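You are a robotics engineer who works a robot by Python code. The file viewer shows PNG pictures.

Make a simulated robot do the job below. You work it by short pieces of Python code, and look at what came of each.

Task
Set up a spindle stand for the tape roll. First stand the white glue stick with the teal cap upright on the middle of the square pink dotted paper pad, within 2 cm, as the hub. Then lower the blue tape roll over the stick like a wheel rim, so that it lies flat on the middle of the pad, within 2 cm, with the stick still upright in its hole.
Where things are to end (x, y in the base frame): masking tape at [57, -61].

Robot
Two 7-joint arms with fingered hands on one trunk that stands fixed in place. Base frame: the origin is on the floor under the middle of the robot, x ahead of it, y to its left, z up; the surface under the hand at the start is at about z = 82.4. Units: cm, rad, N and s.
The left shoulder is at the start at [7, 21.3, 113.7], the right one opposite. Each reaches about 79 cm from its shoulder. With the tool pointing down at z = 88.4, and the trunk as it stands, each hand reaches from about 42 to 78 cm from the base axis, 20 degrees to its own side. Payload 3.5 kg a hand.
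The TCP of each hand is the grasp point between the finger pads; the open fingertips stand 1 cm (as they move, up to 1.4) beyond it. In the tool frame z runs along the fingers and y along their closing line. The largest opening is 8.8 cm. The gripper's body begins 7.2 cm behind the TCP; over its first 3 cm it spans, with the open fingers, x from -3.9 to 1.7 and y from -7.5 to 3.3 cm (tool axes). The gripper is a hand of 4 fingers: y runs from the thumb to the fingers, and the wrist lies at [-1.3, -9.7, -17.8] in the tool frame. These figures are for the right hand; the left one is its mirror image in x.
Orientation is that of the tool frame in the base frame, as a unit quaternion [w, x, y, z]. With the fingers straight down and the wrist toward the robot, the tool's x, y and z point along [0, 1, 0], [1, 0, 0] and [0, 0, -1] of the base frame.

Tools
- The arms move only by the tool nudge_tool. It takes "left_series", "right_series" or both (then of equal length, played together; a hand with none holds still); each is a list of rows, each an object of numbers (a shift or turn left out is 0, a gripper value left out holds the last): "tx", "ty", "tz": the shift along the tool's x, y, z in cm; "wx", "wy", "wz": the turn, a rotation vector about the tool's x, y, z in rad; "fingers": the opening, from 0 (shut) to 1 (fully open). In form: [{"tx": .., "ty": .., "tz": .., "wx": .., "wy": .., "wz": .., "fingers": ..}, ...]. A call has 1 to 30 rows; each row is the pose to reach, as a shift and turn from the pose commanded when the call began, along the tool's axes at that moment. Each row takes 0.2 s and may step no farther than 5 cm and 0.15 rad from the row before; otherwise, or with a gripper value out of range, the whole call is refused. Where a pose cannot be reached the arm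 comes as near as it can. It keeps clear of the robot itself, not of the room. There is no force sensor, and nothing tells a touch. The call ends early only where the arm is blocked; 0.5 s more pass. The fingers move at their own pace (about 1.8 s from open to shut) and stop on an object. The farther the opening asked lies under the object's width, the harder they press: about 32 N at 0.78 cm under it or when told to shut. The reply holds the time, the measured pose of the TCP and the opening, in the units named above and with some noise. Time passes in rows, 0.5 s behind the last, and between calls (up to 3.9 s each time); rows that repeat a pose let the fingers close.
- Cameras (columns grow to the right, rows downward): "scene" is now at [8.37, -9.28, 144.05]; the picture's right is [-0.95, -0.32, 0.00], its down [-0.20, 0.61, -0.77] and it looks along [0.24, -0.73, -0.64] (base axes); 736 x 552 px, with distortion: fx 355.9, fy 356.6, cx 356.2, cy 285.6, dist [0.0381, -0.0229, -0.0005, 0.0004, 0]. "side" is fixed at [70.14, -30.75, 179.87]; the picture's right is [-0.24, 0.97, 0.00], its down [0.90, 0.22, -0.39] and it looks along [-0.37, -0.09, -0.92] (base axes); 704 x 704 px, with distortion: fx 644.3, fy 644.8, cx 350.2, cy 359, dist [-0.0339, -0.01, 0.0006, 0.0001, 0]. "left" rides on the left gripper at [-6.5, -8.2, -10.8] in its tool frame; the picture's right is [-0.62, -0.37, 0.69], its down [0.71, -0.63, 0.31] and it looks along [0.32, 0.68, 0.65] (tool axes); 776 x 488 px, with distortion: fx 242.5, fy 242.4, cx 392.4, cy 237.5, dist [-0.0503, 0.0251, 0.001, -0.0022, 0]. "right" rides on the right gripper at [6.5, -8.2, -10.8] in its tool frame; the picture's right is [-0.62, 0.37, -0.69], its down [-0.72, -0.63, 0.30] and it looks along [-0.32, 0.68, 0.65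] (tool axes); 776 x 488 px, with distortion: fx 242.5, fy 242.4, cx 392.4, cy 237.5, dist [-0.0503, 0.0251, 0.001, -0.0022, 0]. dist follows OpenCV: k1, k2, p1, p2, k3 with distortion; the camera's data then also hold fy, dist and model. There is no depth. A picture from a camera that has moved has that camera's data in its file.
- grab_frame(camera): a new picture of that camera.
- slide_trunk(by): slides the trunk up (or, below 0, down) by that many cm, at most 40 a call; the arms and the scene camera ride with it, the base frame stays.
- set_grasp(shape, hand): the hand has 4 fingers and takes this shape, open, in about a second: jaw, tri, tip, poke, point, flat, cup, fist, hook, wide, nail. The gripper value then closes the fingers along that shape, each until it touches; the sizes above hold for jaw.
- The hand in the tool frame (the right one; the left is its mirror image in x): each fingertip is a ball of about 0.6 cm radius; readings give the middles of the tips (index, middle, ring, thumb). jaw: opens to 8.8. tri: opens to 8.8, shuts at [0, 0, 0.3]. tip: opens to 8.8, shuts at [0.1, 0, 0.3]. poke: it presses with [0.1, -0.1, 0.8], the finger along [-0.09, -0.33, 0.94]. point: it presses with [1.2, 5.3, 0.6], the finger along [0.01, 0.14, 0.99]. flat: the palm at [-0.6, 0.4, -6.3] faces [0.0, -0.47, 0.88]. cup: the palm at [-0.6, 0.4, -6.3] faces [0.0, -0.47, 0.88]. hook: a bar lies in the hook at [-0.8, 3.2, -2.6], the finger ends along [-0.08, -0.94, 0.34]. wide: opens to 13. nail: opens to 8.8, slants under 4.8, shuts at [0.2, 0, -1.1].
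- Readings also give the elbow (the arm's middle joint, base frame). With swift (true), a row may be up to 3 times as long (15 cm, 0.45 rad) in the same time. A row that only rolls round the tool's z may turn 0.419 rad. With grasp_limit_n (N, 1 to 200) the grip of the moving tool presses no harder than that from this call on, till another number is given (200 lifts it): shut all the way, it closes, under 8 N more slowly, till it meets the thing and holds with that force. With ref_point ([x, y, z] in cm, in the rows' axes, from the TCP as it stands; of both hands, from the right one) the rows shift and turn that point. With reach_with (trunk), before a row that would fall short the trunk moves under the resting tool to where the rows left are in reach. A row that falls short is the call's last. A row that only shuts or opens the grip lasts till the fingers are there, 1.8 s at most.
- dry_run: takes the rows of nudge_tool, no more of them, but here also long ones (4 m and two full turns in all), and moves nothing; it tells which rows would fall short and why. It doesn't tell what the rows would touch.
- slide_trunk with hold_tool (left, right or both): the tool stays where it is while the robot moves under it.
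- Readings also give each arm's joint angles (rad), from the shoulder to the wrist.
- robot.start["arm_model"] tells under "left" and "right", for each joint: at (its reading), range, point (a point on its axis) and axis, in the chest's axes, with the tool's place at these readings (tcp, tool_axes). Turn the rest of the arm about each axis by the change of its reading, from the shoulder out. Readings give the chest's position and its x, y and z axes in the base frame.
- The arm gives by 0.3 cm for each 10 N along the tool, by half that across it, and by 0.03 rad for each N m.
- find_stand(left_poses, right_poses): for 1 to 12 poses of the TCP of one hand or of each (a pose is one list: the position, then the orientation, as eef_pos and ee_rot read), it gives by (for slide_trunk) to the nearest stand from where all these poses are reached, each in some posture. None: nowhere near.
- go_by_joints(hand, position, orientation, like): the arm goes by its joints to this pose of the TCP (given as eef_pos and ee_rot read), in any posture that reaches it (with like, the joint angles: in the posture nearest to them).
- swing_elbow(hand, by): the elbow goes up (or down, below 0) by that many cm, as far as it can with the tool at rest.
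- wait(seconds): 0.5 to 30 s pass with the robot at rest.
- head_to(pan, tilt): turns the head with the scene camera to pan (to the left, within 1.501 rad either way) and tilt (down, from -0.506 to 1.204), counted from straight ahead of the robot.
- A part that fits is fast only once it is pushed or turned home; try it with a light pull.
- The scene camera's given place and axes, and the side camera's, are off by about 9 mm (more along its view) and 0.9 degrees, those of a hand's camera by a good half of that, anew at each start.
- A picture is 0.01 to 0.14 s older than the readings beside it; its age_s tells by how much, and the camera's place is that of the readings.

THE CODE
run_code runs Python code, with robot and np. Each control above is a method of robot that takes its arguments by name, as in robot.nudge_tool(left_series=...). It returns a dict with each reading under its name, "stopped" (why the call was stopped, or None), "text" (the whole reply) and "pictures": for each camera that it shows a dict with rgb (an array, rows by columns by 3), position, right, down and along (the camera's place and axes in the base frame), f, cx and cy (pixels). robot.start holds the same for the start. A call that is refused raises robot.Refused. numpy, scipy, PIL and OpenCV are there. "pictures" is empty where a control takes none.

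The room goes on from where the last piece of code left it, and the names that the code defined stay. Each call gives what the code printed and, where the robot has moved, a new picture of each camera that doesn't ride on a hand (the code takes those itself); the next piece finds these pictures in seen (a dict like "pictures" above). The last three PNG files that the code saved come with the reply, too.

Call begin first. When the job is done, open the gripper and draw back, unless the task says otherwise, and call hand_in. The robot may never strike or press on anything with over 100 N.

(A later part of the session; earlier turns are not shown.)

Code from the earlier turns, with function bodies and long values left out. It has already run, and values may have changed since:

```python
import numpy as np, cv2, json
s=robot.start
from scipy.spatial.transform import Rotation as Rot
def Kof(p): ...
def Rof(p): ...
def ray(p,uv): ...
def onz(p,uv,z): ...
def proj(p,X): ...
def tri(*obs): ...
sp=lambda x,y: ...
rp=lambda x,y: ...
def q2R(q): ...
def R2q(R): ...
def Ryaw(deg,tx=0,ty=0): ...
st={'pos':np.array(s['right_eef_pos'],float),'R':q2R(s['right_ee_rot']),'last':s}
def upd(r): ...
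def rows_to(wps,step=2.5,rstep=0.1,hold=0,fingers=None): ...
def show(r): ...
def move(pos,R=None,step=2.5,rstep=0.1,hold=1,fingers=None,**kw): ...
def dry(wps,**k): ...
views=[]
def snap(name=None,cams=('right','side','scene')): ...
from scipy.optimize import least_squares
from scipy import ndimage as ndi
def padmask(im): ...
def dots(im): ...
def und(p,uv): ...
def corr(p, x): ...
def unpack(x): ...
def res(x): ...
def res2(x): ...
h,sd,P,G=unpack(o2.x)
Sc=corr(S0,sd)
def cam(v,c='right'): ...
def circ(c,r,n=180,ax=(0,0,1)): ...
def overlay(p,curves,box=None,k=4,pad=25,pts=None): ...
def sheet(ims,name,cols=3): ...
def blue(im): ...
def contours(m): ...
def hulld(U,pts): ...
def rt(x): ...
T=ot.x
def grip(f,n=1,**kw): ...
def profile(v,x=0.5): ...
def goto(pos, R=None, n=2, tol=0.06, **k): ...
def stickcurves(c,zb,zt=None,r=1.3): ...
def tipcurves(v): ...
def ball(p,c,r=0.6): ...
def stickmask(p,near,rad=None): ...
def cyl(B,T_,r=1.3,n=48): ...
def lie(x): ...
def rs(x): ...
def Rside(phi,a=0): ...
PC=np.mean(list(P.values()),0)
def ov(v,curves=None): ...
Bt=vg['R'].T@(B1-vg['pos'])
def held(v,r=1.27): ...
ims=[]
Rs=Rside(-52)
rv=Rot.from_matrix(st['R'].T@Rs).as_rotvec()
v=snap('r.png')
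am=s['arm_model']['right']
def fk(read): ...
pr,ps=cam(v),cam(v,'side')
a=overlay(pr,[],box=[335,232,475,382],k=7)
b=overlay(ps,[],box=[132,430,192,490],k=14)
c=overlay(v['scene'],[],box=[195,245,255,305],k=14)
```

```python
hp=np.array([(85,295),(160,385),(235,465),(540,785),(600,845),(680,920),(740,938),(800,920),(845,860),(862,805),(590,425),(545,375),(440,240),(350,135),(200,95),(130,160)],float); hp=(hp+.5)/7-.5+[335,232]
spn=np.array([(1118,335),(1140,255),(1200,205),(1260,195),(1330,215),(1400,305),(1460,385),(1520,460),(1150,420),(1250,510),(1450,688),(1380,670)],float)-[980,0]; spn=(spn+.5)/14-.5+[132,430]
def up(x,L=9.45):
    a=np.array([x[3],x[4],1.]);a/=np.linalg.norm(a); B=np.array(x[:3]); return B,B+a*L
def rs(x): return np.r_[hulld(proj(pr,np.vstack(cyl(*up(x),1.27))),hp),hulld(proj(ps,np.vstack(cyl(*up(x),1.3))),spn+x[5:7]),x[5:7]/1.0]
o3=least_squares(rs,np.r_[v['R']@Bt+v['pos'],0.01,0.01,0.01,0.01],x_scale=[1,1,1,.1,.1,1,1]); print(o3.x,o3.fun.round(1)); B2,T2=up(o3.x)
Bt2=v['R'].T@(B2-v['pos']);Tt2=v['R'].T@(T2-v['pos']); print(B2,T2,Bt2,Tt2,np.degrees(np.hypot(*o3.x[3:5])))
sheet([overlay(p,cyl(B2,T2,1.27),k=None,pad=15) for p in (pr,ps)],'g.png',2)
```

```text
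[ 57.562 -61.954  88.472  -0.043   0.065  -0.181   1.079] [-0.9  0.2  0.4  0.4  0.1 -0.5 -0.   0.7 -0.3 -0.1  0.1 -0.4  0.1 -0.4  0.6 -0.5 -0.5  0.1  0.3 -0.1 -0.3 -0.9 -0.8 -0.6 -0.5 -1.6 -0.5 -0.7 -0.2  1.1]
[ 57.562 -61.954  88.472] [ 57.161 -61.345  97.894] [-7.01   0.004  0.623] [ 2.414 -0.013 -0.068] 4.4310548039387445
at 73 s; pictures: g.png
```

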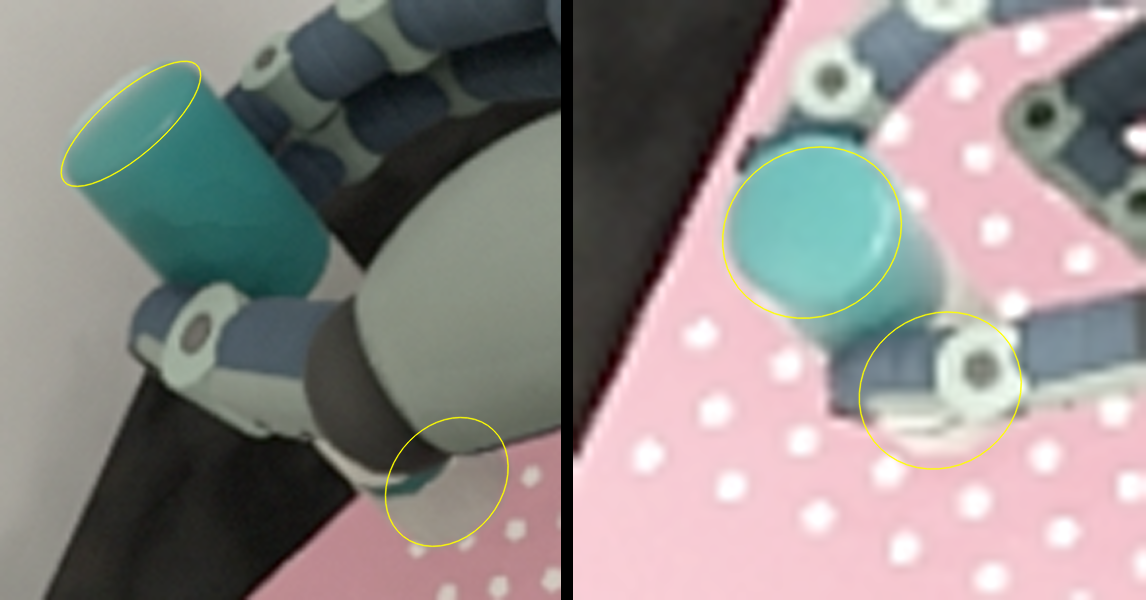

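```python
vv=[w for w in views if abs(w['pos'][2]-89.86)<0.05][0]; pp=cam(vv)
print(proj(pp,[[*P['A'][:2],z] for z in (83.39,82.6,82.4)])*2+.5)
axT=(Tt2-Bt2)/np.linalg.norm(Tt2-Bt2); Bt=Bt2+axT*0.05; Tt=Bt+axT*9.45
def align(R,axT):
    a=R@axT; c=np.cross(a,[0,0,1.]); return Rot.from_rotvec(c/np.linalg.norm(c)*np.arcsin(np.linalg.norm(c))).as_matrix()@R
Rs2=align(Rside(-50),axT); 
tgt=lambda dz: PC+[0,0,dz]-Rs2@Bt
print(tgt(0)); dry([(tgt(3),Rs2),(tgt(-0.3),Rs2)])
goto(tgt(3),Rs2,n=1,step=1.0,rstep=0.04)
goto(tgt(0.7),Rs2,n=1,step=0.6,hold=2)
v=snap('r.png'); print(fk(st['last']).round(1),st['last']['right_joint angles'],st['last']['chest position'])
sheet([overlay(cam(v,c),held(v)+[circ(PC,1.27)],k=None,pad=15) for c in ('right','side')],'g.png',2)
```

```text
[[579.345 211.321]
 [572.163 222.179]
 [570.393 224.858]]
[ 56.984 -61.404  90.378]
every row is in reach
right fingertips at the last pose, as now bent (base frame): [[55.9, -62.6, 90.9], [55.8, -62.5, 89.5], [53.5, -56.8, 88.5], [58.4, -60.5, 90.2]]
t 74.9 pos [56.77, -61.57, 93.63] err [-0.09 -0.1   0.23] rerr [ 0.     0.001 -0.003] gap 1.93 elbow [34.86, -29.53, 107.82] stopped None
  -> off [-0.21 -0.17  0.25] [ 0.006 -0.    -0.003]
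t 76.8 pos [56.99, -61.32, 91.0] err [-0.08 -0.02  0.15] rerr [-0.    -0.001  0.004] gap 1.93 elbow [33.79, -28.73, 103.03] stopped None
  -> off [ 0.01  0.08 -0.08] [-0.001 -0.002  0.007]
[[  7.1 -14.5 113.7]
 [  7.1 -21.3 113.7]
 [ 15.3 -23.6 111.4]
 [ 33.7 -28.8 103.2]
 [ 52.6 -34.1  92.4]
 [ 52.5 -41.3  91.3]
 [ 52.8 -46.7  91. ]
 [ 56.6 -61.1  91.3]] [1.297, 0.262, 0.052, 0.367, 1.265, 0.127, 2.138] [0.34, -0.17, 113.69]
at 77 s; pictures: scene, side, r.png, g.png
```

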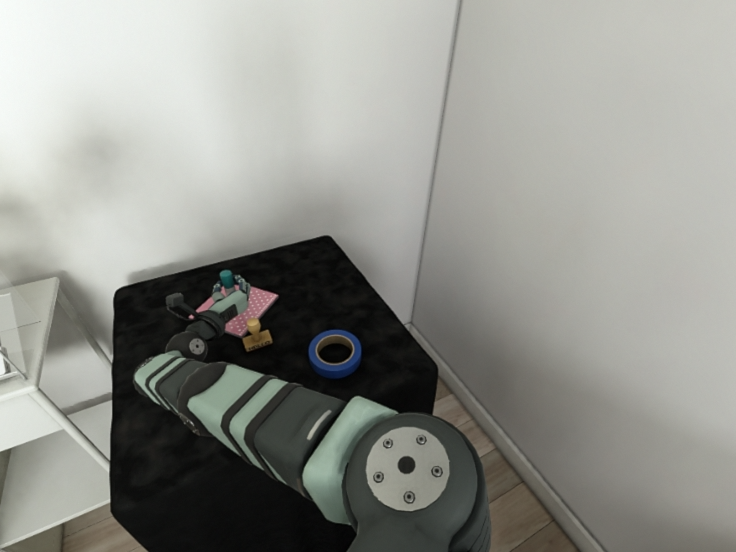

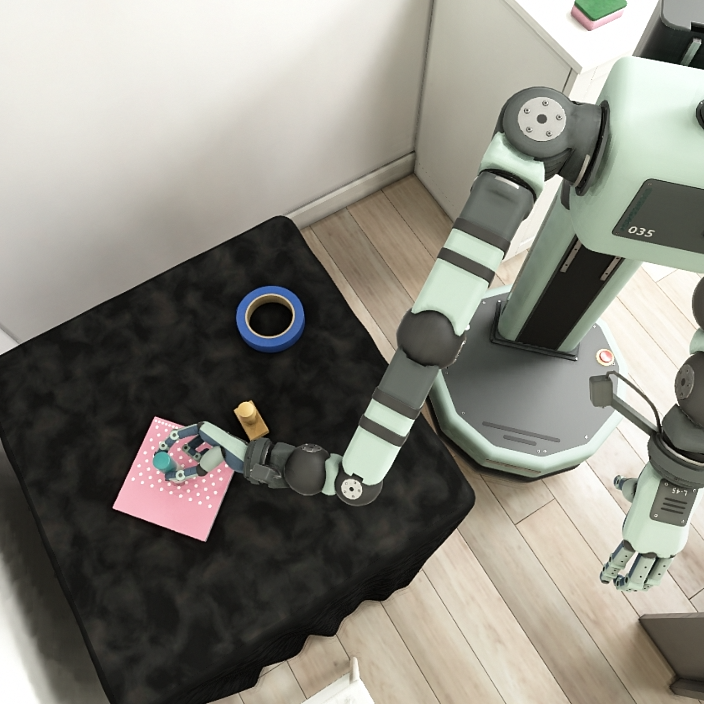

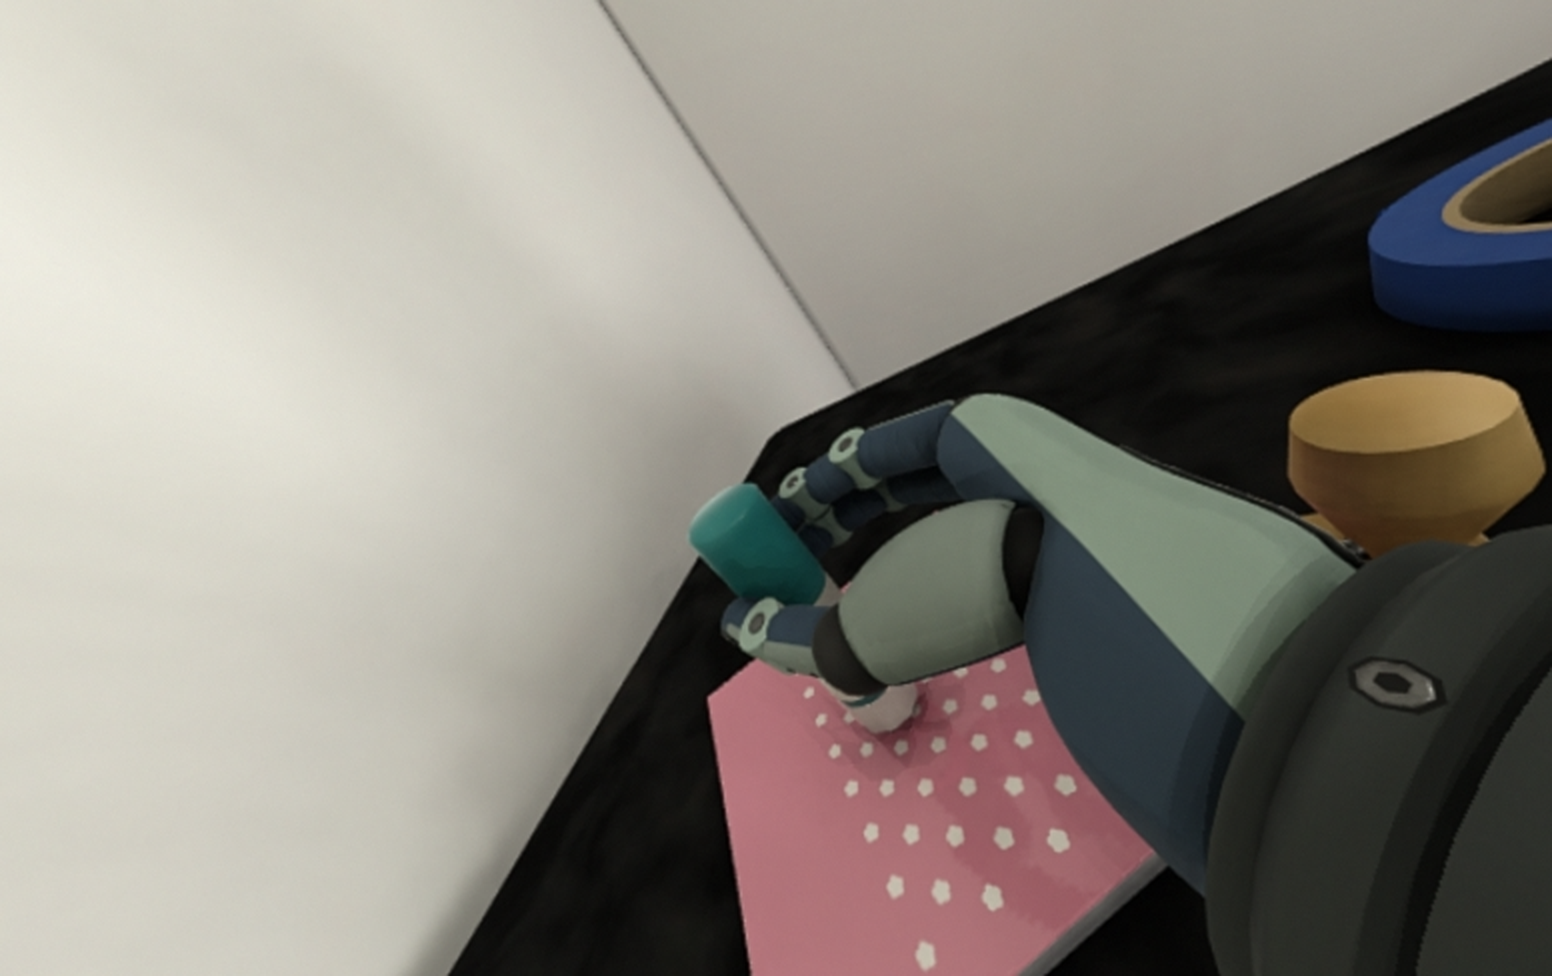

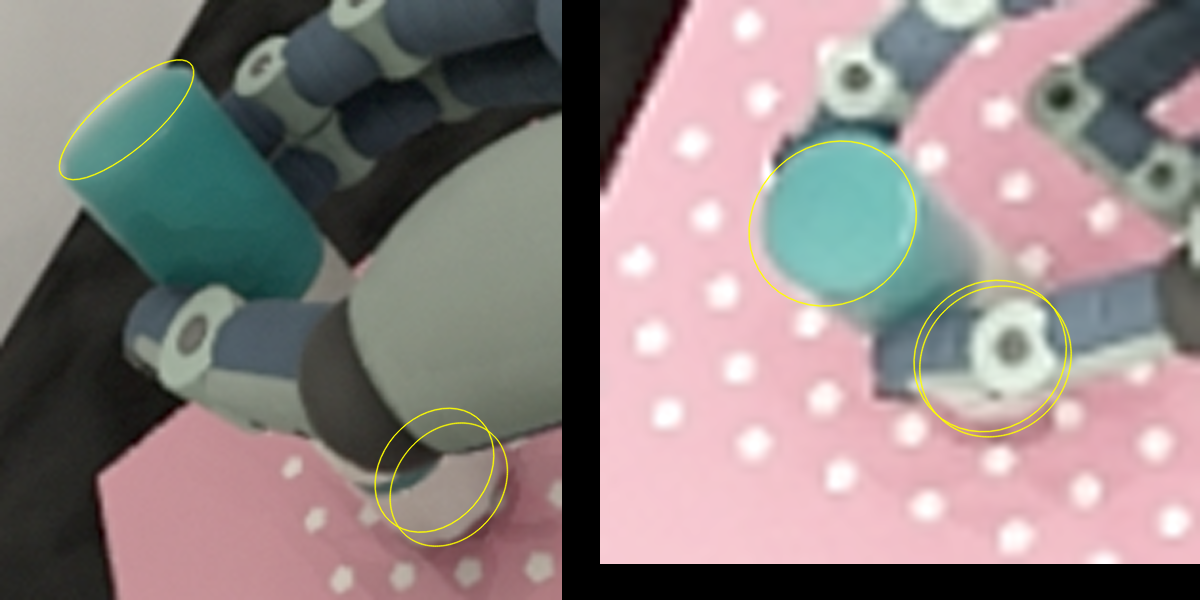

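```python
def capc(v):
    im=v['right']['rgb'][232:310,335:425].astype(float); m=(im[...,1]>im[...,0]*1.35)&(im[...,1]>45)&(im[...,1]>im[...,2]*0.95)
    lab,n=ndi.label(m); m=lab==1+np.argmax(ndi.sum(m,lab,range(1,n+1))); yy,xx=np.nonzero(m); return round(xx.mean(),2),round(yy.mean(),2),int(m.sum())
print(capc(v)); ims=[overlay(cam(v),[],box=[335,232,485,392],k=4)]
for i in range(4):
    move(st['pos']+[0,0,-0.2],hold=2); v=snap(); print('   ',capc(v),(v['R']@Bt+v['pos']).round(2)); ims.append(overlay(cam(v),[],box=[335,232,485,392],k=4))
sheet(ims,'g.png',3)
```

```text
(np.float64(41.83), np.float64(40.06), 2253)
t 77.5 pos [56.82, -61.3, 90.89] err [-0.25  0.    0.24] rerr [-0.    -0.001  0.004] gap 1.93 elbow [33.83, -28.66, 102.65] stopped None
    (np.float64(40.6), np.float64(38.9), 2120) [ 56.91 -61.38  83.9 ]
t 78.4 pos [56.81, -61.19, 90.6] err [-0.26  0.11  0.15] rerr [-0.    -0.001  0.004] gap 1.93 elbow [33.26, -28.82, 102.83] stopped None
    (np.float64(41.44), np.float64(39.7), 2229) [ 56.9  -61.27  83.61]
t 79.3 pos [56.83, -61.24, 90.34] err [-0.24  0.06  0.09] rerr [-0.    -0.001  0.004] gap 1.93 elbow [33.39, -28.48, 101.63] stopped None
    (np.float64(41.5), np.float64(39.63), 2228) [ 56.92 -61.32  83.35]
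t 80.1 pos [56.91, -61.22, 90.24] err [-0.16  0.08  0.19] rerr [-0.    -0.001  0.004] gap 1.93 elbow [32.36, -28.63, 100.52] stopped None
    (np.float64(41.45), np.float64(39.1), 2238) [ 57.   -61.3   83.25]
at 80 s; pictures: scene, side, g.png
```

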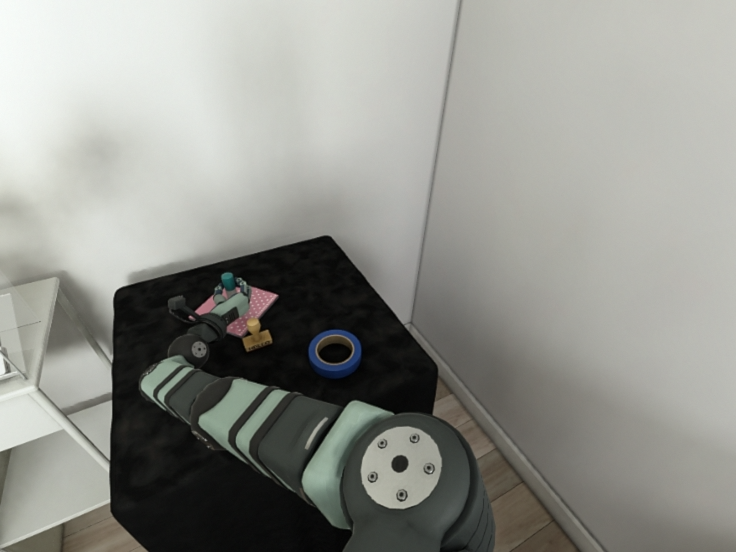

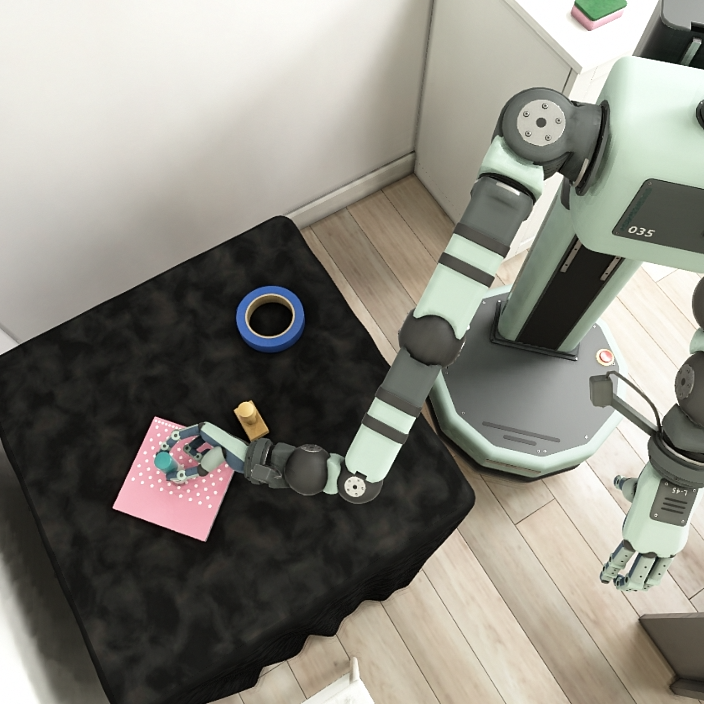

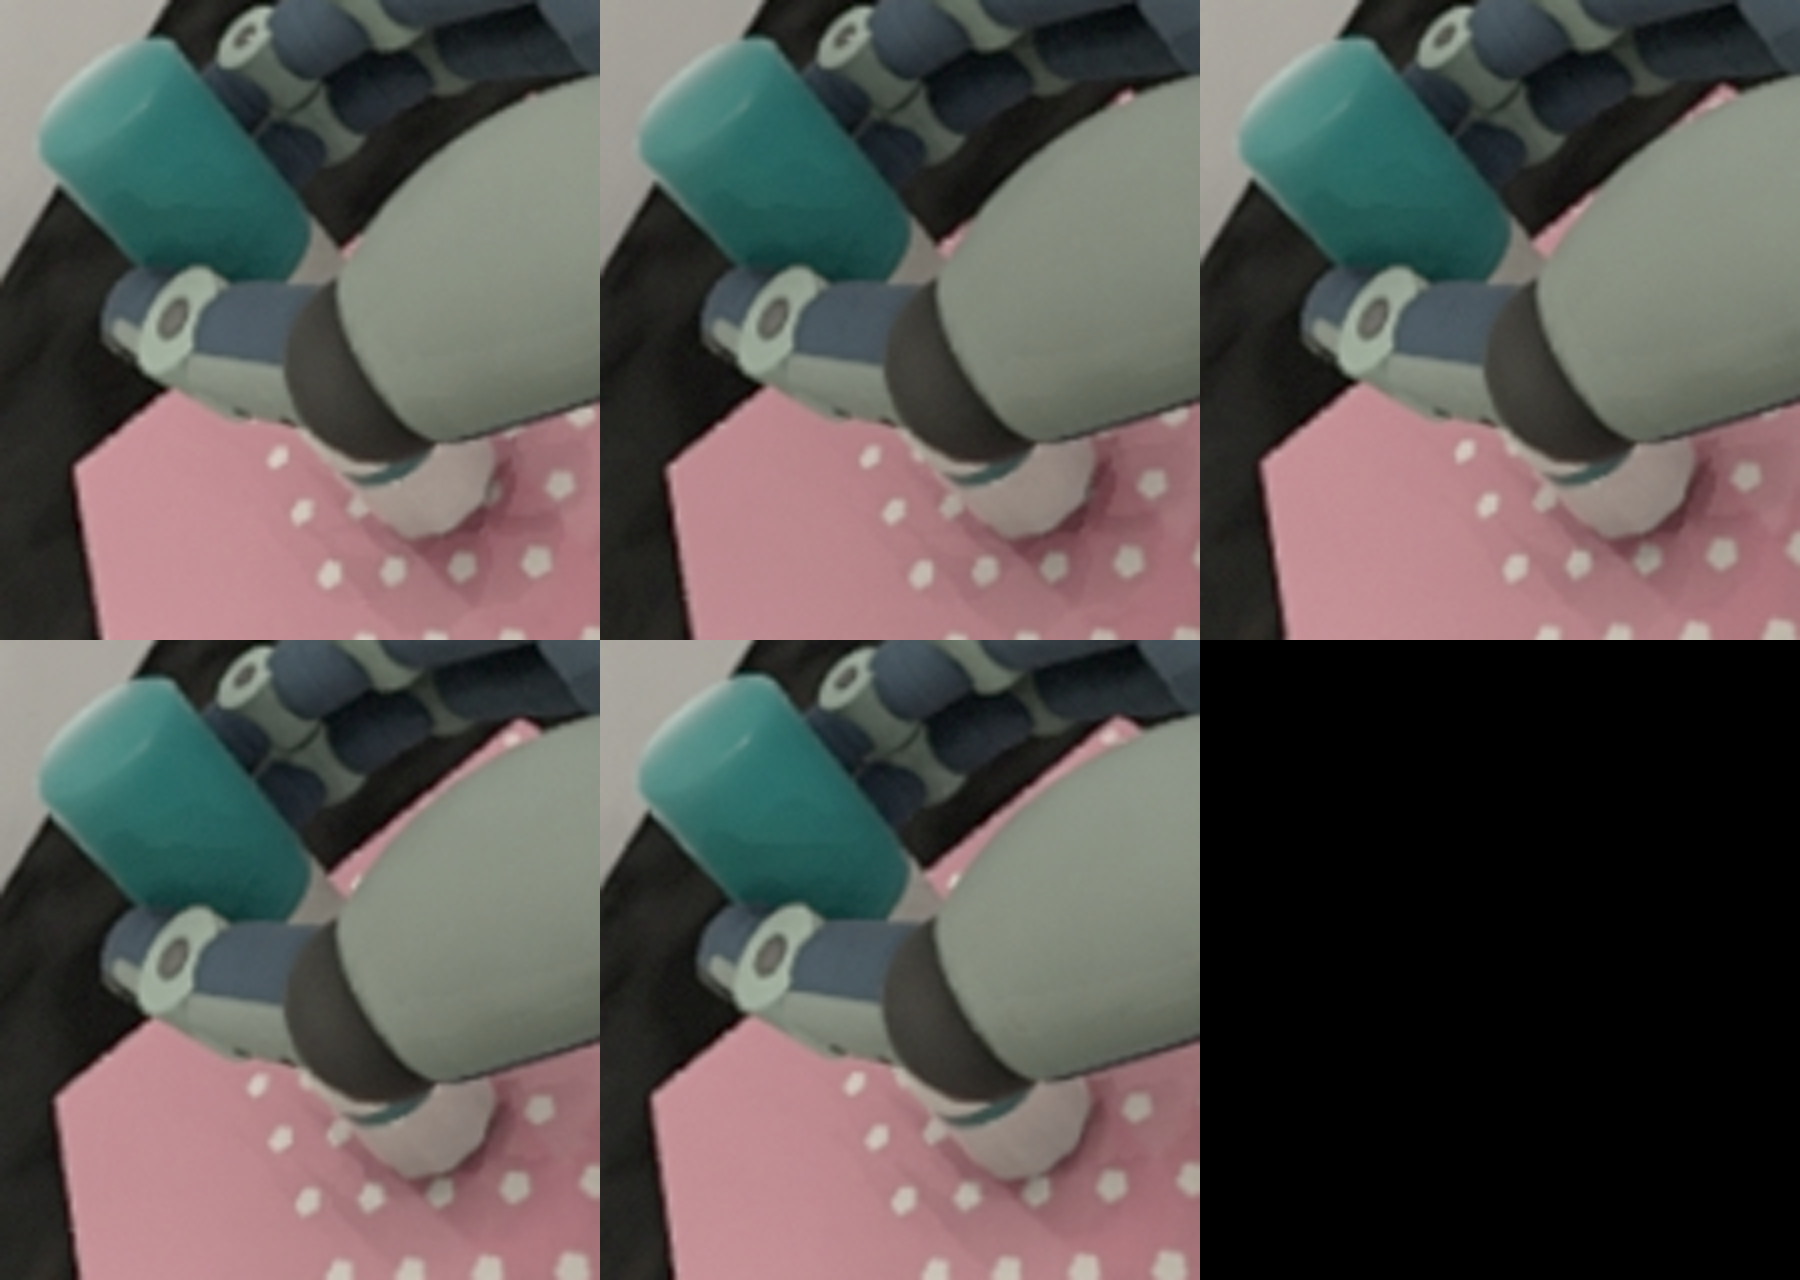

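```python
r=robot.nudge_tool(right_series=[{'fingers':f} for f in (0.27,0.33,0.42,0.55,0.55)]); upd(r); show(r); print(r['right_fingertips'])
r=robot.wait(seconds=1); upd(r)
v=snap('r.png'); Bp=np.array([57.0,-61.3,83.3])
sheet([overlay(cam(v,c),cyl(Bp,Bp+[0,0,9.45],1.27),k=None,pad=25) for c in ('right','side')],'g.png',2)
```

```text
t 82.7 pos [56.92, -61.22, 90.21] err [-0.15  0.08  0.16] rerr [-0.    -0.001  0.004] gap 4.61 elbow [32.36, -28.63, 100.52] stopped None
[[0.61, 3.06, 0.32], [-0.64, 3.02, 0.4], [-2.08, -0.59, -4.69], [0.02, -3.1, 0.28]]
at 84 s; pictures: scene, side, r.png, g.png
```

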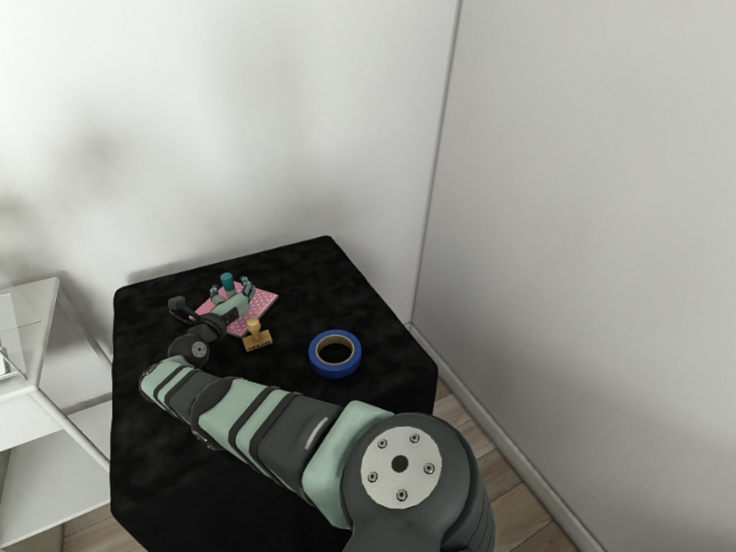

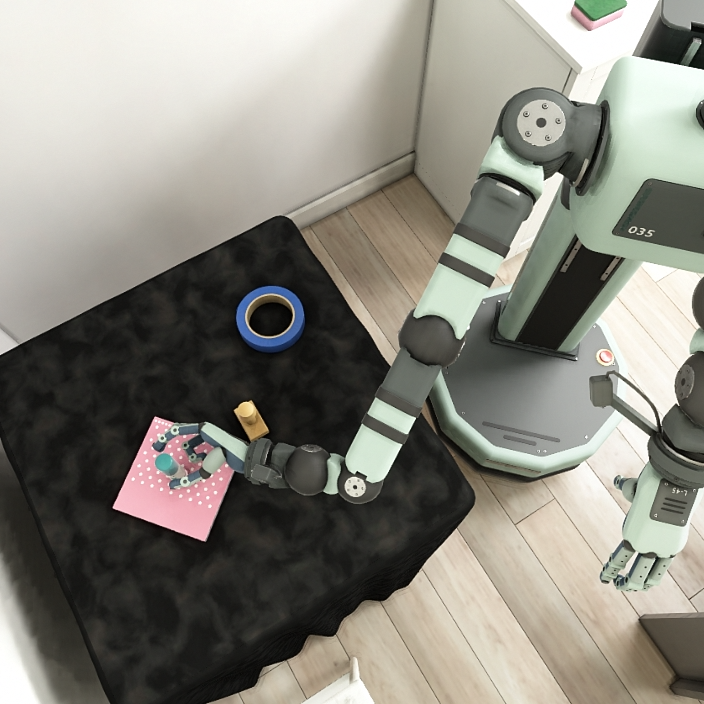

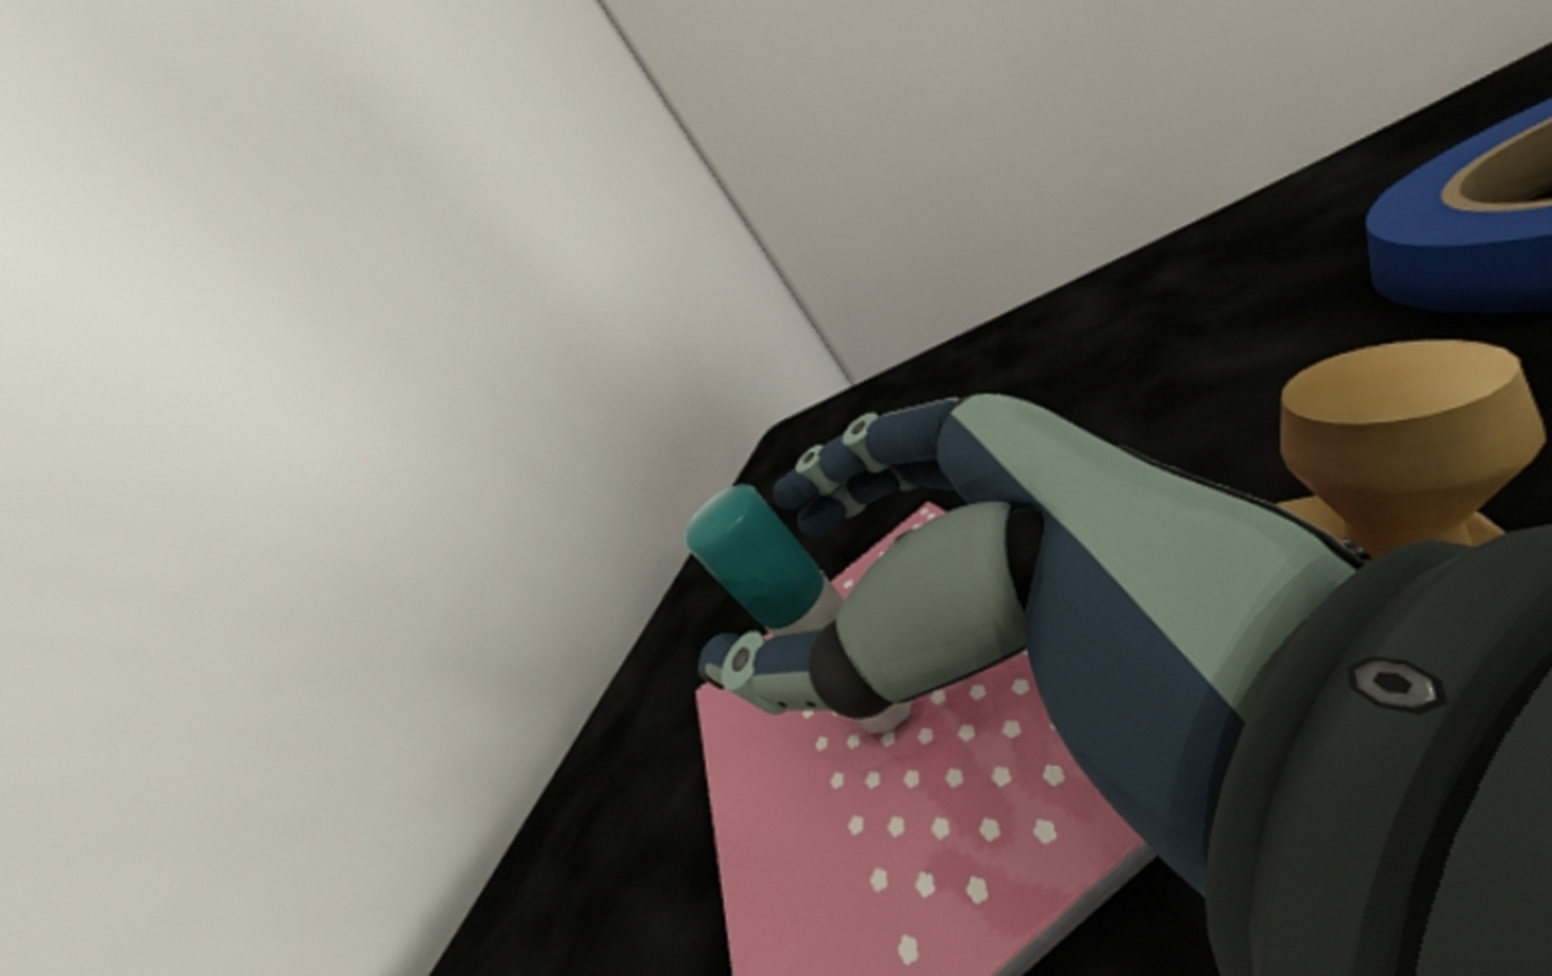

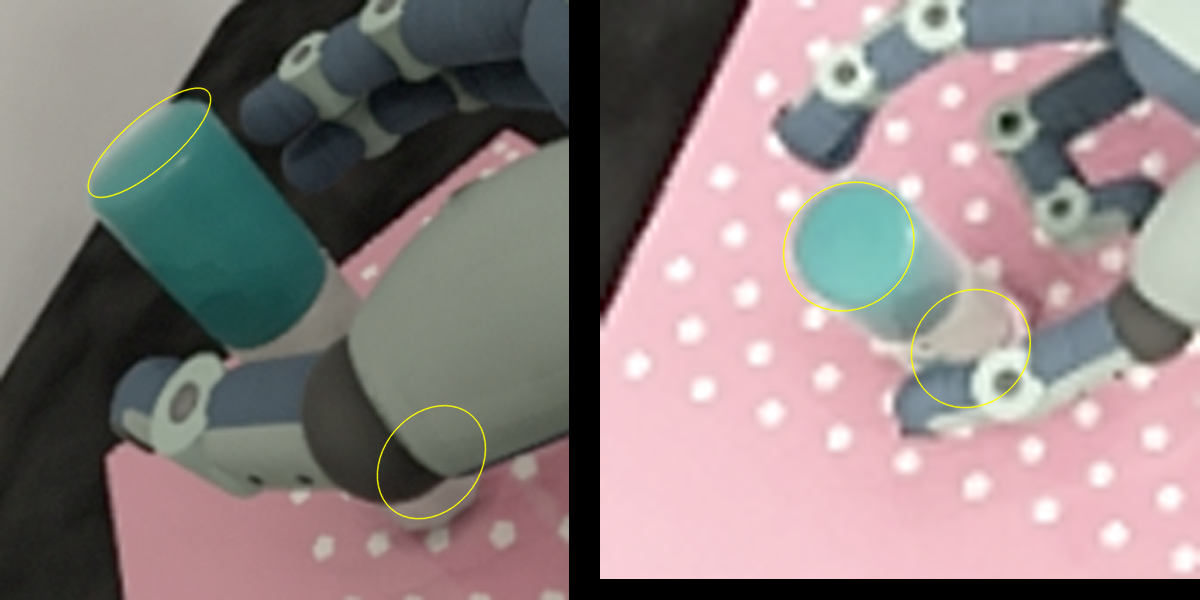

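```python
grip(0.7)
zb=st['R'][:,2].copy(); zb[2]=0
move(st['pos']+[0,0,4]-1.0*zb,step=1.0)
move(st['pos']+[0,0,9]-2.0*zb,step=1.5)
v=snap()
dry([([48,-58,104],Ryaw(-40,-15))])
move([48,-58,104],Ryaw(-40,-15),rstep=0.1); v=snap('r.png')
sheet([overlay(cam(w,c),cyl(Bp,Bp+[0,0,9.45],1.27),k=None,pad=25) for w in views[-1:] for c in ('right','side')],'g.png',2)
```

```text
t 84.5 pos [56.92, -61.22, 90.21] err [-0.15  0.08  0.16] rerr [-0.    -0.001  0.004] gap 6.3 elbow [32.36, -28.63, 100.52] stopped None
[[0.73, 3.74, 0.27], [-0.76, 3.59, 0.41], [-2.08, -0.59, -4.69], [0.0, -3.82, 0.29]]
t 86.4 pos [56.07, -60.59, 94.03] err [-0.36 -0.05 -0.02] rerr [-0.002  0.002 -0.003] gap 6.31 elbow [35.14, -28.96, 109.47] stopped None
t 88.4 pos [54.84, -58.88, 103.24] err [-0.3   0.14  0.19] rerr [ 0.001  0.003 -0.003] gap 6.31 elbow [35.38, -27.04, 119.66] stopped None
every row is in reach
right fingertips at the last pose, as now bent (base frame): [[51.0, -59.7, 104.8], [50.1, -60.8, 104.7], [45.1, -58.4, 108.5], [45.0, -55.6, 102.8]]
t 93.7 pos [47.85, -58.06, 104.04] err [-0.15 -0.06  0.04] rerr [-0.003  0.003 -0.003] gap 6.31 elbow [25.96, -28.19, 134.94] stopped None
at 94 s; pictures: scene, side, r.png, g.png
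```

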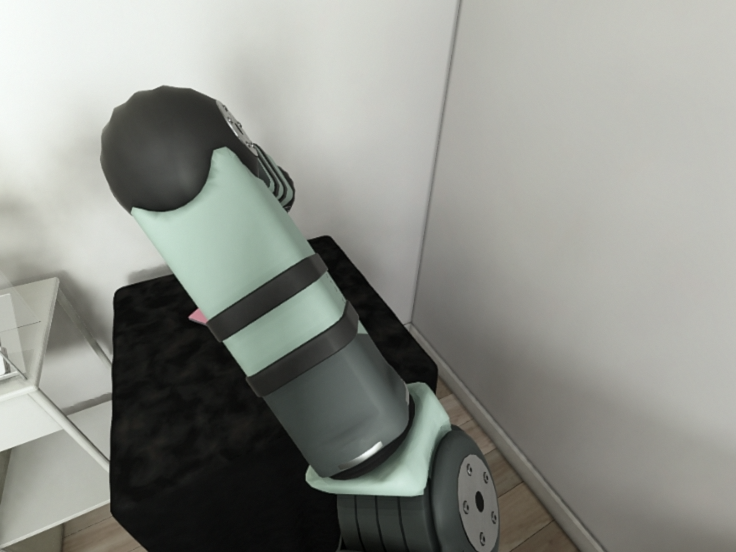

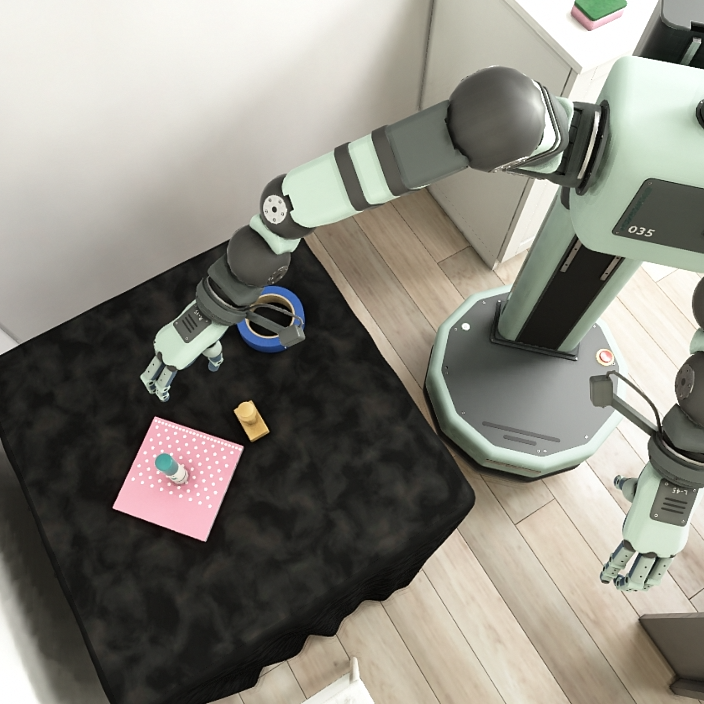

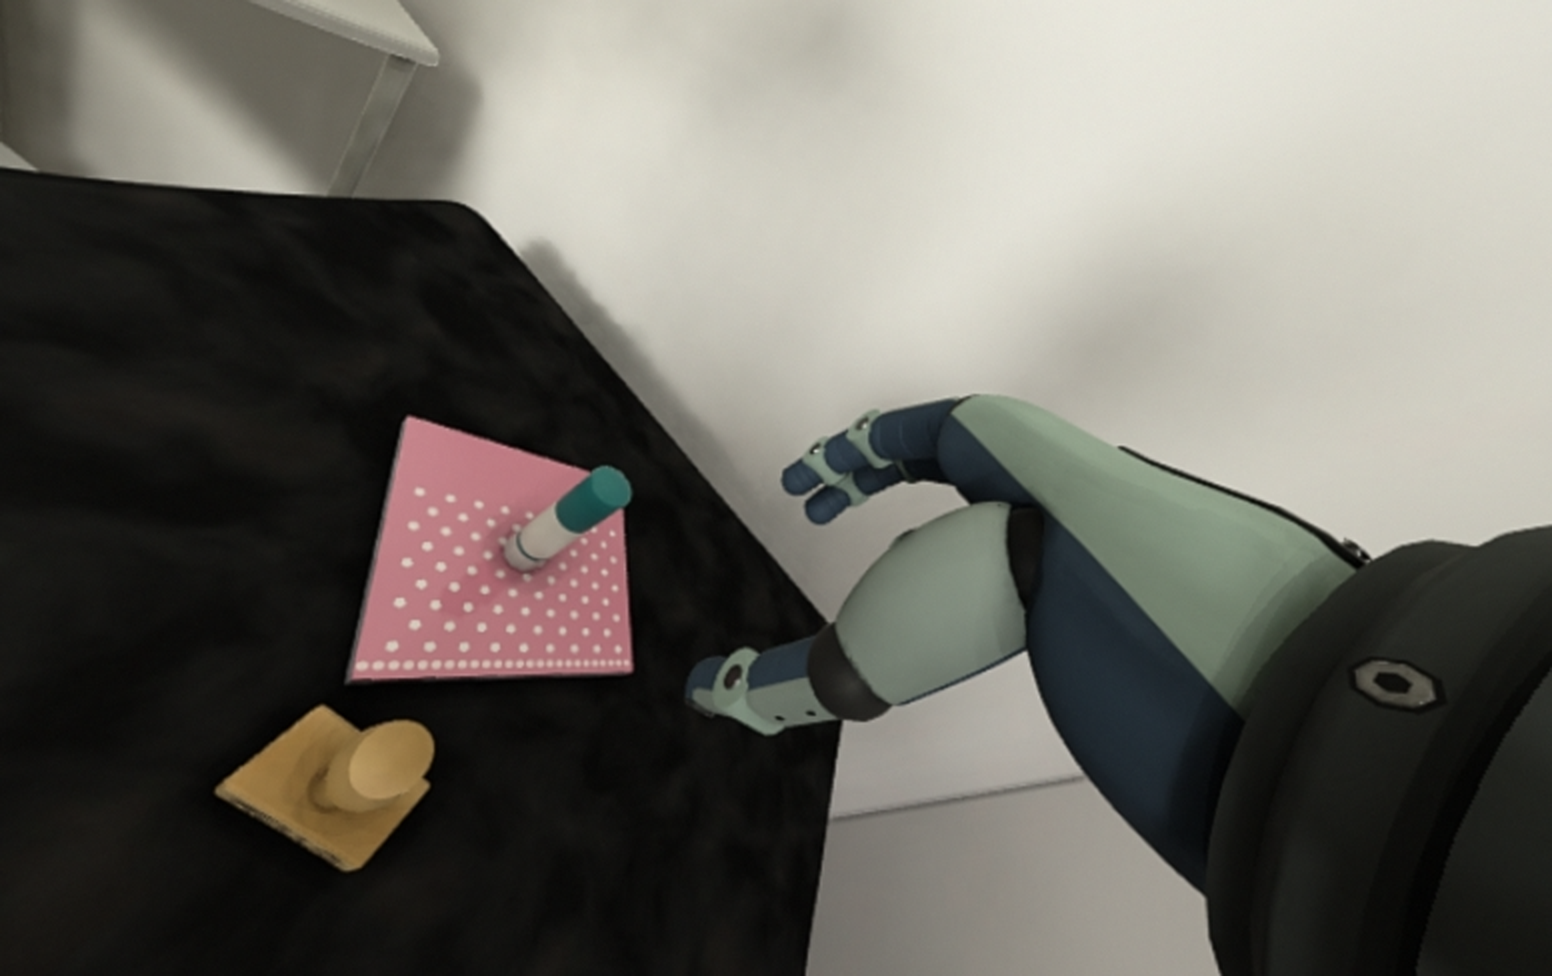

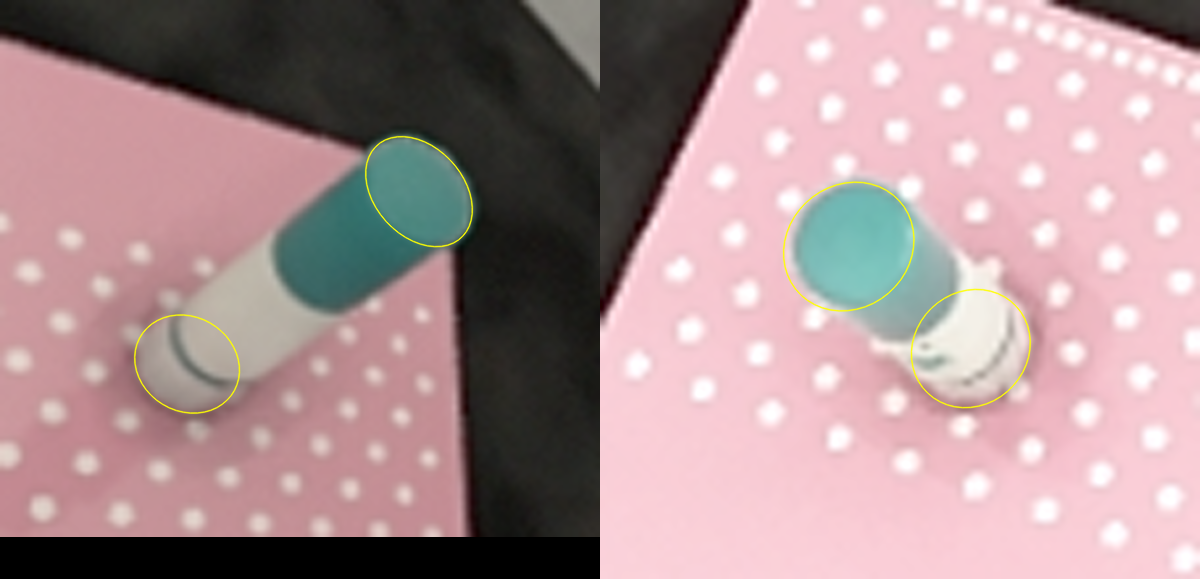

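```python
TC=np.array([T[0],T[1],82.45]); Rt=Ryaw(-45,-15); u=np.array([np.cos(np.radians(-45)),np.sin(np.radians(-45)),0])
tp=TC-4.7*u
Rpl=Ryaw(-15,-15); upl=np.array([np.cos(np.radians(-15)),np.sin(np.radians(-15)),0])
dry([([tp[0],tp[1],98],Rt),([tp[0],tp[1],84],Rt),([tp[0],tp[1],98],Rt),([*(Bp-5.8*upl)[:2],98],Rpl),([*(Bp-5.8*upl)[:2],84.8],Rpl)])
move([tp[0],tp[1],97],Rt,fingers=0.39,grasp_limit_n=12)
goto([tp[0],tp[1],88],Rt,n=2,step=1.5)
v=snap('r.png'); print(v['read']['right_fingertips'])
def roll(c,ax=(0,0,1),H=2.55):
    ax=np.array(ax,float); return [circ(c,5.6,ax=ax),circ(c+ax*H,5.6,ax=ax),circ(c,3.8,ax=ax),circ(c+ax*H,3.8,ax=ax)]
sheet([overlay(cam(v,c),roll(TC)+[ball(cam(v,c),t) for t in tipcurves(v)[[0,1,3]]],k=None,pad=15) for c in ('right','side')],'g.png',2)
```

```text
right hand would fall short: row 5, 6, 10, 11 (row 5: joint 4 at its end (1 is at the shoulder); short by 2.2 cm and 0.0 rad; another posture of the arm reaches the last pose; with reach_with the robot looks for a place from which the rows are in reach)
right fingertips at the last pose, as now bent (base frame): [[54.9, -60.0, 85.6], [54.5, -61.4, 85.5], [48.9, -61.3, 89.3], [47.7, -58.8, 83.6]]
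t 96.2 pos [26.58, -52.52, 97.5] err [ 1.66 -0.56  0.5 ] rerr [-0.     0.003  0.005] gap 3.26 elbow [21.11, -33.74, 136.67] stopped None
time: 96.2
left_eef_pos: [55.78, -6.11, 112.83]
left_ee_rot: [-0.001, 0.708, 0.707, 0.0]
left_finger_gap: 8.74
left_shape: jaw
left_fingertips: [[-0.48, 4.89, 0.24], [0.89, 4.98, 0.31], [2.35, 4.98, 0.03], [0.0, -4.98, 0.12]]
left_joint angles: [2.482, -0.218, 0.944, 1.182, 1.012, -0.489, -0.113]
left_elbow: [25.79, 12.61, 135.12]
right_eef_pos: [26.58, -52.52, 97.5]
right_ee_rot: [0.12, 0.915, 0.382, 0.049]
right_finger_gap: 3.26
right_shape: tri
right_fingertips: [[0.71, 2.26, 0.28], [-0.72, 2.36, 0.28], [-2.1, -0.63, -4.54], [-0.03, -2.35, 0.29]]
right_joint angles: [2.602, 0.339, -1.485, 2.517, -1.052, 0.545, -0.679]
right_elbow: [21.11, -33.74, 136.67]
right hand out of reach, approached as far as the arm can: row 10 (row 10: joint 4 at its end (1 is at the shoulder); short by 1.8 cm and 0.0 rad)
right joints allow a turn about the tool's z of: [0.0, -3.491]
trunk travel left (down, up): [-70.0, 14.0]
chest position: [0.37, -0.21, 113.74]
chest axes: [[1.0, 0.0, -0.0029], [0.0, 1.0, 0.0017], [0.0029, -0.0017, 1.0]]
head pan, tilt: [-1.25, 0.691]
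Traceback (most recent call last):
  File "code29", line 5, in <module>
    move([tp[0],tp[1],97],Rt,fingers=0.39,grasp_limit_n=12)
    ~~~~^^^^^^^^^^^^^^^^^^^^^^^^^^^^^^^^^^^^^^^^^^^^^^^^^^^
  File "code4", line 30, in move
    print(r['text']); st['pos'],st['R']=st['mpos'],st['mR']; raise RuntimeError('short')
                                                             ^^^^^^^^^^^^^^^^^^^^^^^^^^^
RuntimeError: short
at 96 s; pictures: scene, side
```

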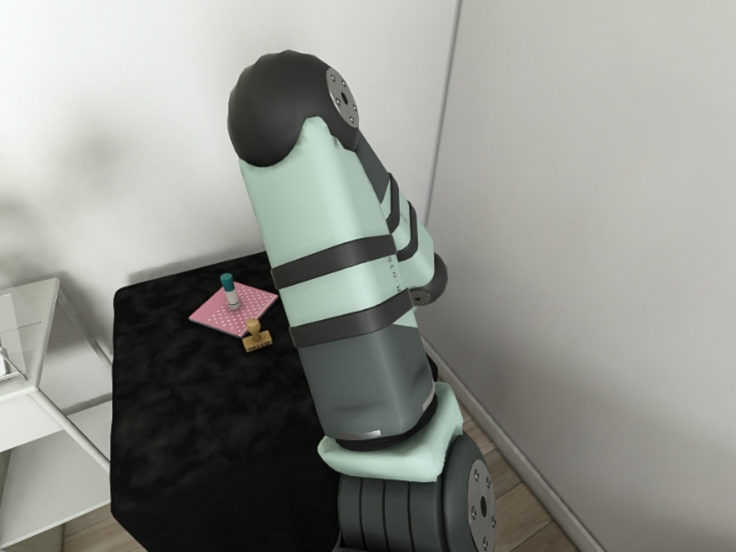

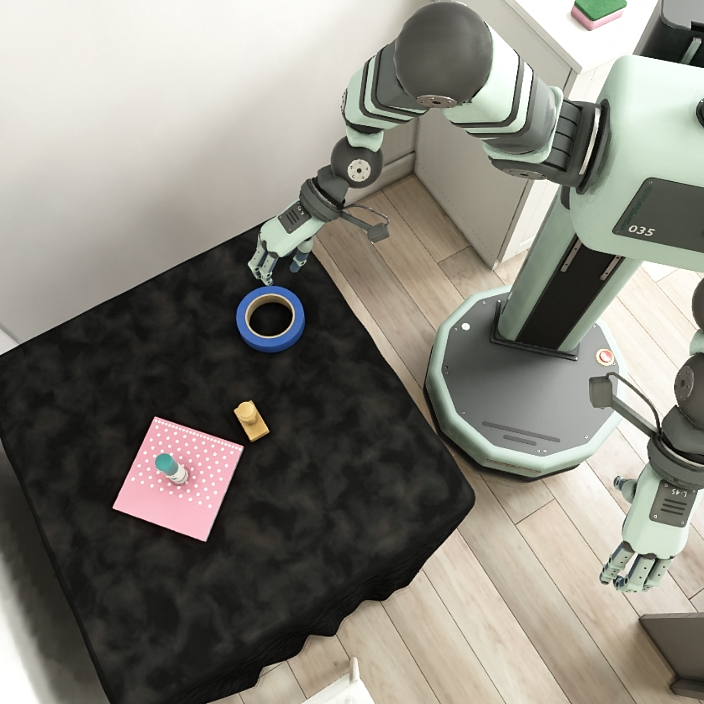

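```python
for yw in (-15,-25,-35,-45):
    Rt=Ryaw(yw,-15); u=np.array([np.cos(np.radians(yw)),np.sin(np.radians(yw)),0]); tp=TC-4.7*u
    print(yw); dry([([27,-54,93],Rt),([tp[0],tp[1],89],Rt),([tp[0],tp[1],84],Rt),([tp[0],tp[1],89],Rt),([33,-62,92],Rpl),([40,-61,97],Rpl),([*(Bp-5.8*upl)[:2],97],Rpl),([*(Bp-5.8*upl)[:2],84.8],Rpl)])
```

```text
-15
every row is in reach
right fingertips at the last pose, as now bent (base frame): [[53.7, -59.5, 85.1], [53.4, -60.9, 85.1], [49.1, -61.2, 89.1], [49.1, -59.0, 83.9]]
-25
every row is in reach
right fingertips at the last pose, as now bent (base frame): [[53.7, -59.5, 85.1], [53.4, -60.9, 85.1], [49.1, -61.2, 89.1], [49.1, -59.0, 83.9]]
-35
every row is in reach
right fingertips at the last pose, as now bent (base frame): [[53.7, -59.5, 85.1], [53.4, -60.9, 85.1], [49.1, -61.2, 89.1], [49.1, -59.0, 83.9]]
-45
every row is in reach
right fingertips at the last pose, as now bent (base frame): [[53.7, -59.5, 85.1], [53.4, -60.9, 85.1], [49.1, -61.2, 89.1], [49.1, -59.0, 83.9]]
at 96 s; pictures: scene, side
```

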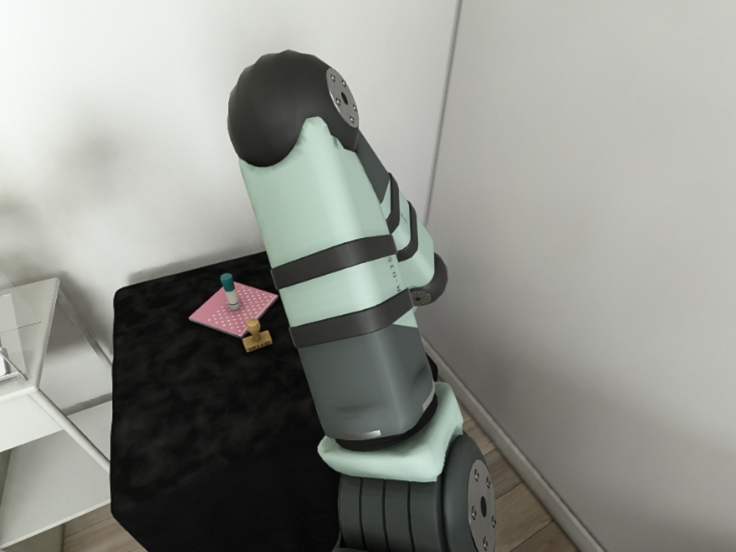

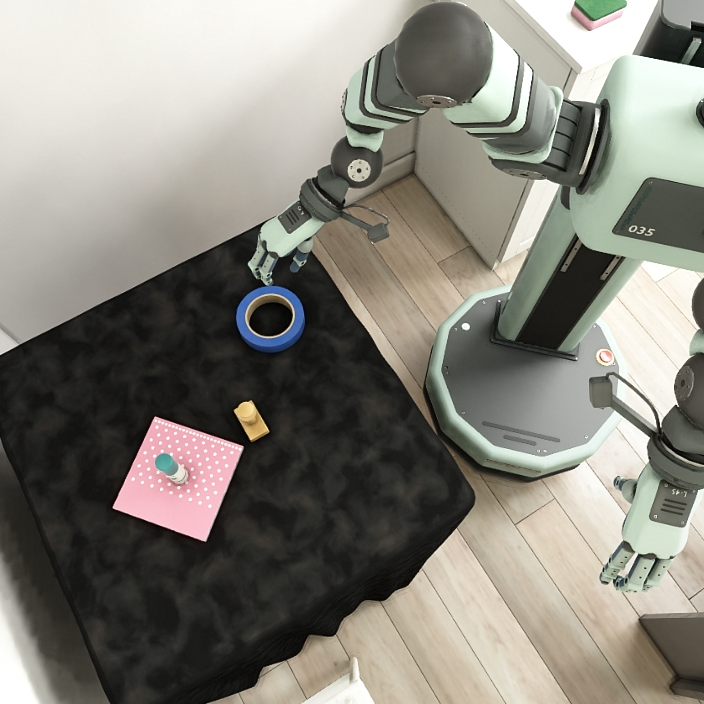

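```python
yw=-25; Rt=Ryaw(yw,-15); u=np.array([np.cos(np.radians(yw)),np.sin(np.radians(yw)),0]); tp=TC-4.7*u
move([27,-54,93],Rt,step=1.5)
goto([tp[0],tp[1],88],Rt,n=2,step=1.5)
v=snap('r.png'); print(v['read']['right_fingertips'],v['read']['right_joint angles'])
def roll(c,ax=(0,0,1),H=2.55):
    ax=np.array(ax,float); return [circ(c,5.6,ax=ax),circ(c+ax*H,5.6,ax=ax),circ(c,3.8,ax=ax),circ(c+ax*H,3.8,ax=ax)]
sheet([overlay(cam(v,c),roll(TC)+[ball(cam(v,c),t) for t in tipcurves(v)[[0,1,3]]],k=None,pad=15) for c in ('right','side')],'g.png',2)
print(np.linalg.norm((tipcurves(v)-TC)[:,:2],axis=1),tipcurves(v)[:,2])
```

```text
t 97.5 pos [26.72, -53.8, 93.08] err [-0.28  0.2   0.08] rerr [-0.001 -0.002  0.001] gap 3.26 elbow [16.12, -42.4, 132.59] stopped None
t 98.7 pos [24.39, -53.29, 87.88] err [ 0.13  0.2  -0.04] rerr [ 0.    -0.004  0.002] gap 3.26 elbow [13.53, -46.38, 127.85] stopped None
t 99.2 pos [23.87, -53.38, 88.04] err [0.02 0.12 0.  ] rerr [ 0.001 -0.003 -0.   ] gap 3.26 elbow [13.46, -46.56, 127.99] stopped None
  -> off [-0.11 -0.09  0.04] [ 0.     0.    -0.002]
[[0.71, 2.26, 0.28], [-0.72, 2.36, 0.28], [-2.1, -0.63, -4.54], [-0.03, -2.35, 0.29]] [2.721, 0.916, -1.543, 2.26, -1.271, 0.368, -1.323]
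[2.573 2.558 6.916 6.96 ] [88.354 88.379 92.263 87.152]
at 99 s; pictures: scene, side, r.png, g.png
```

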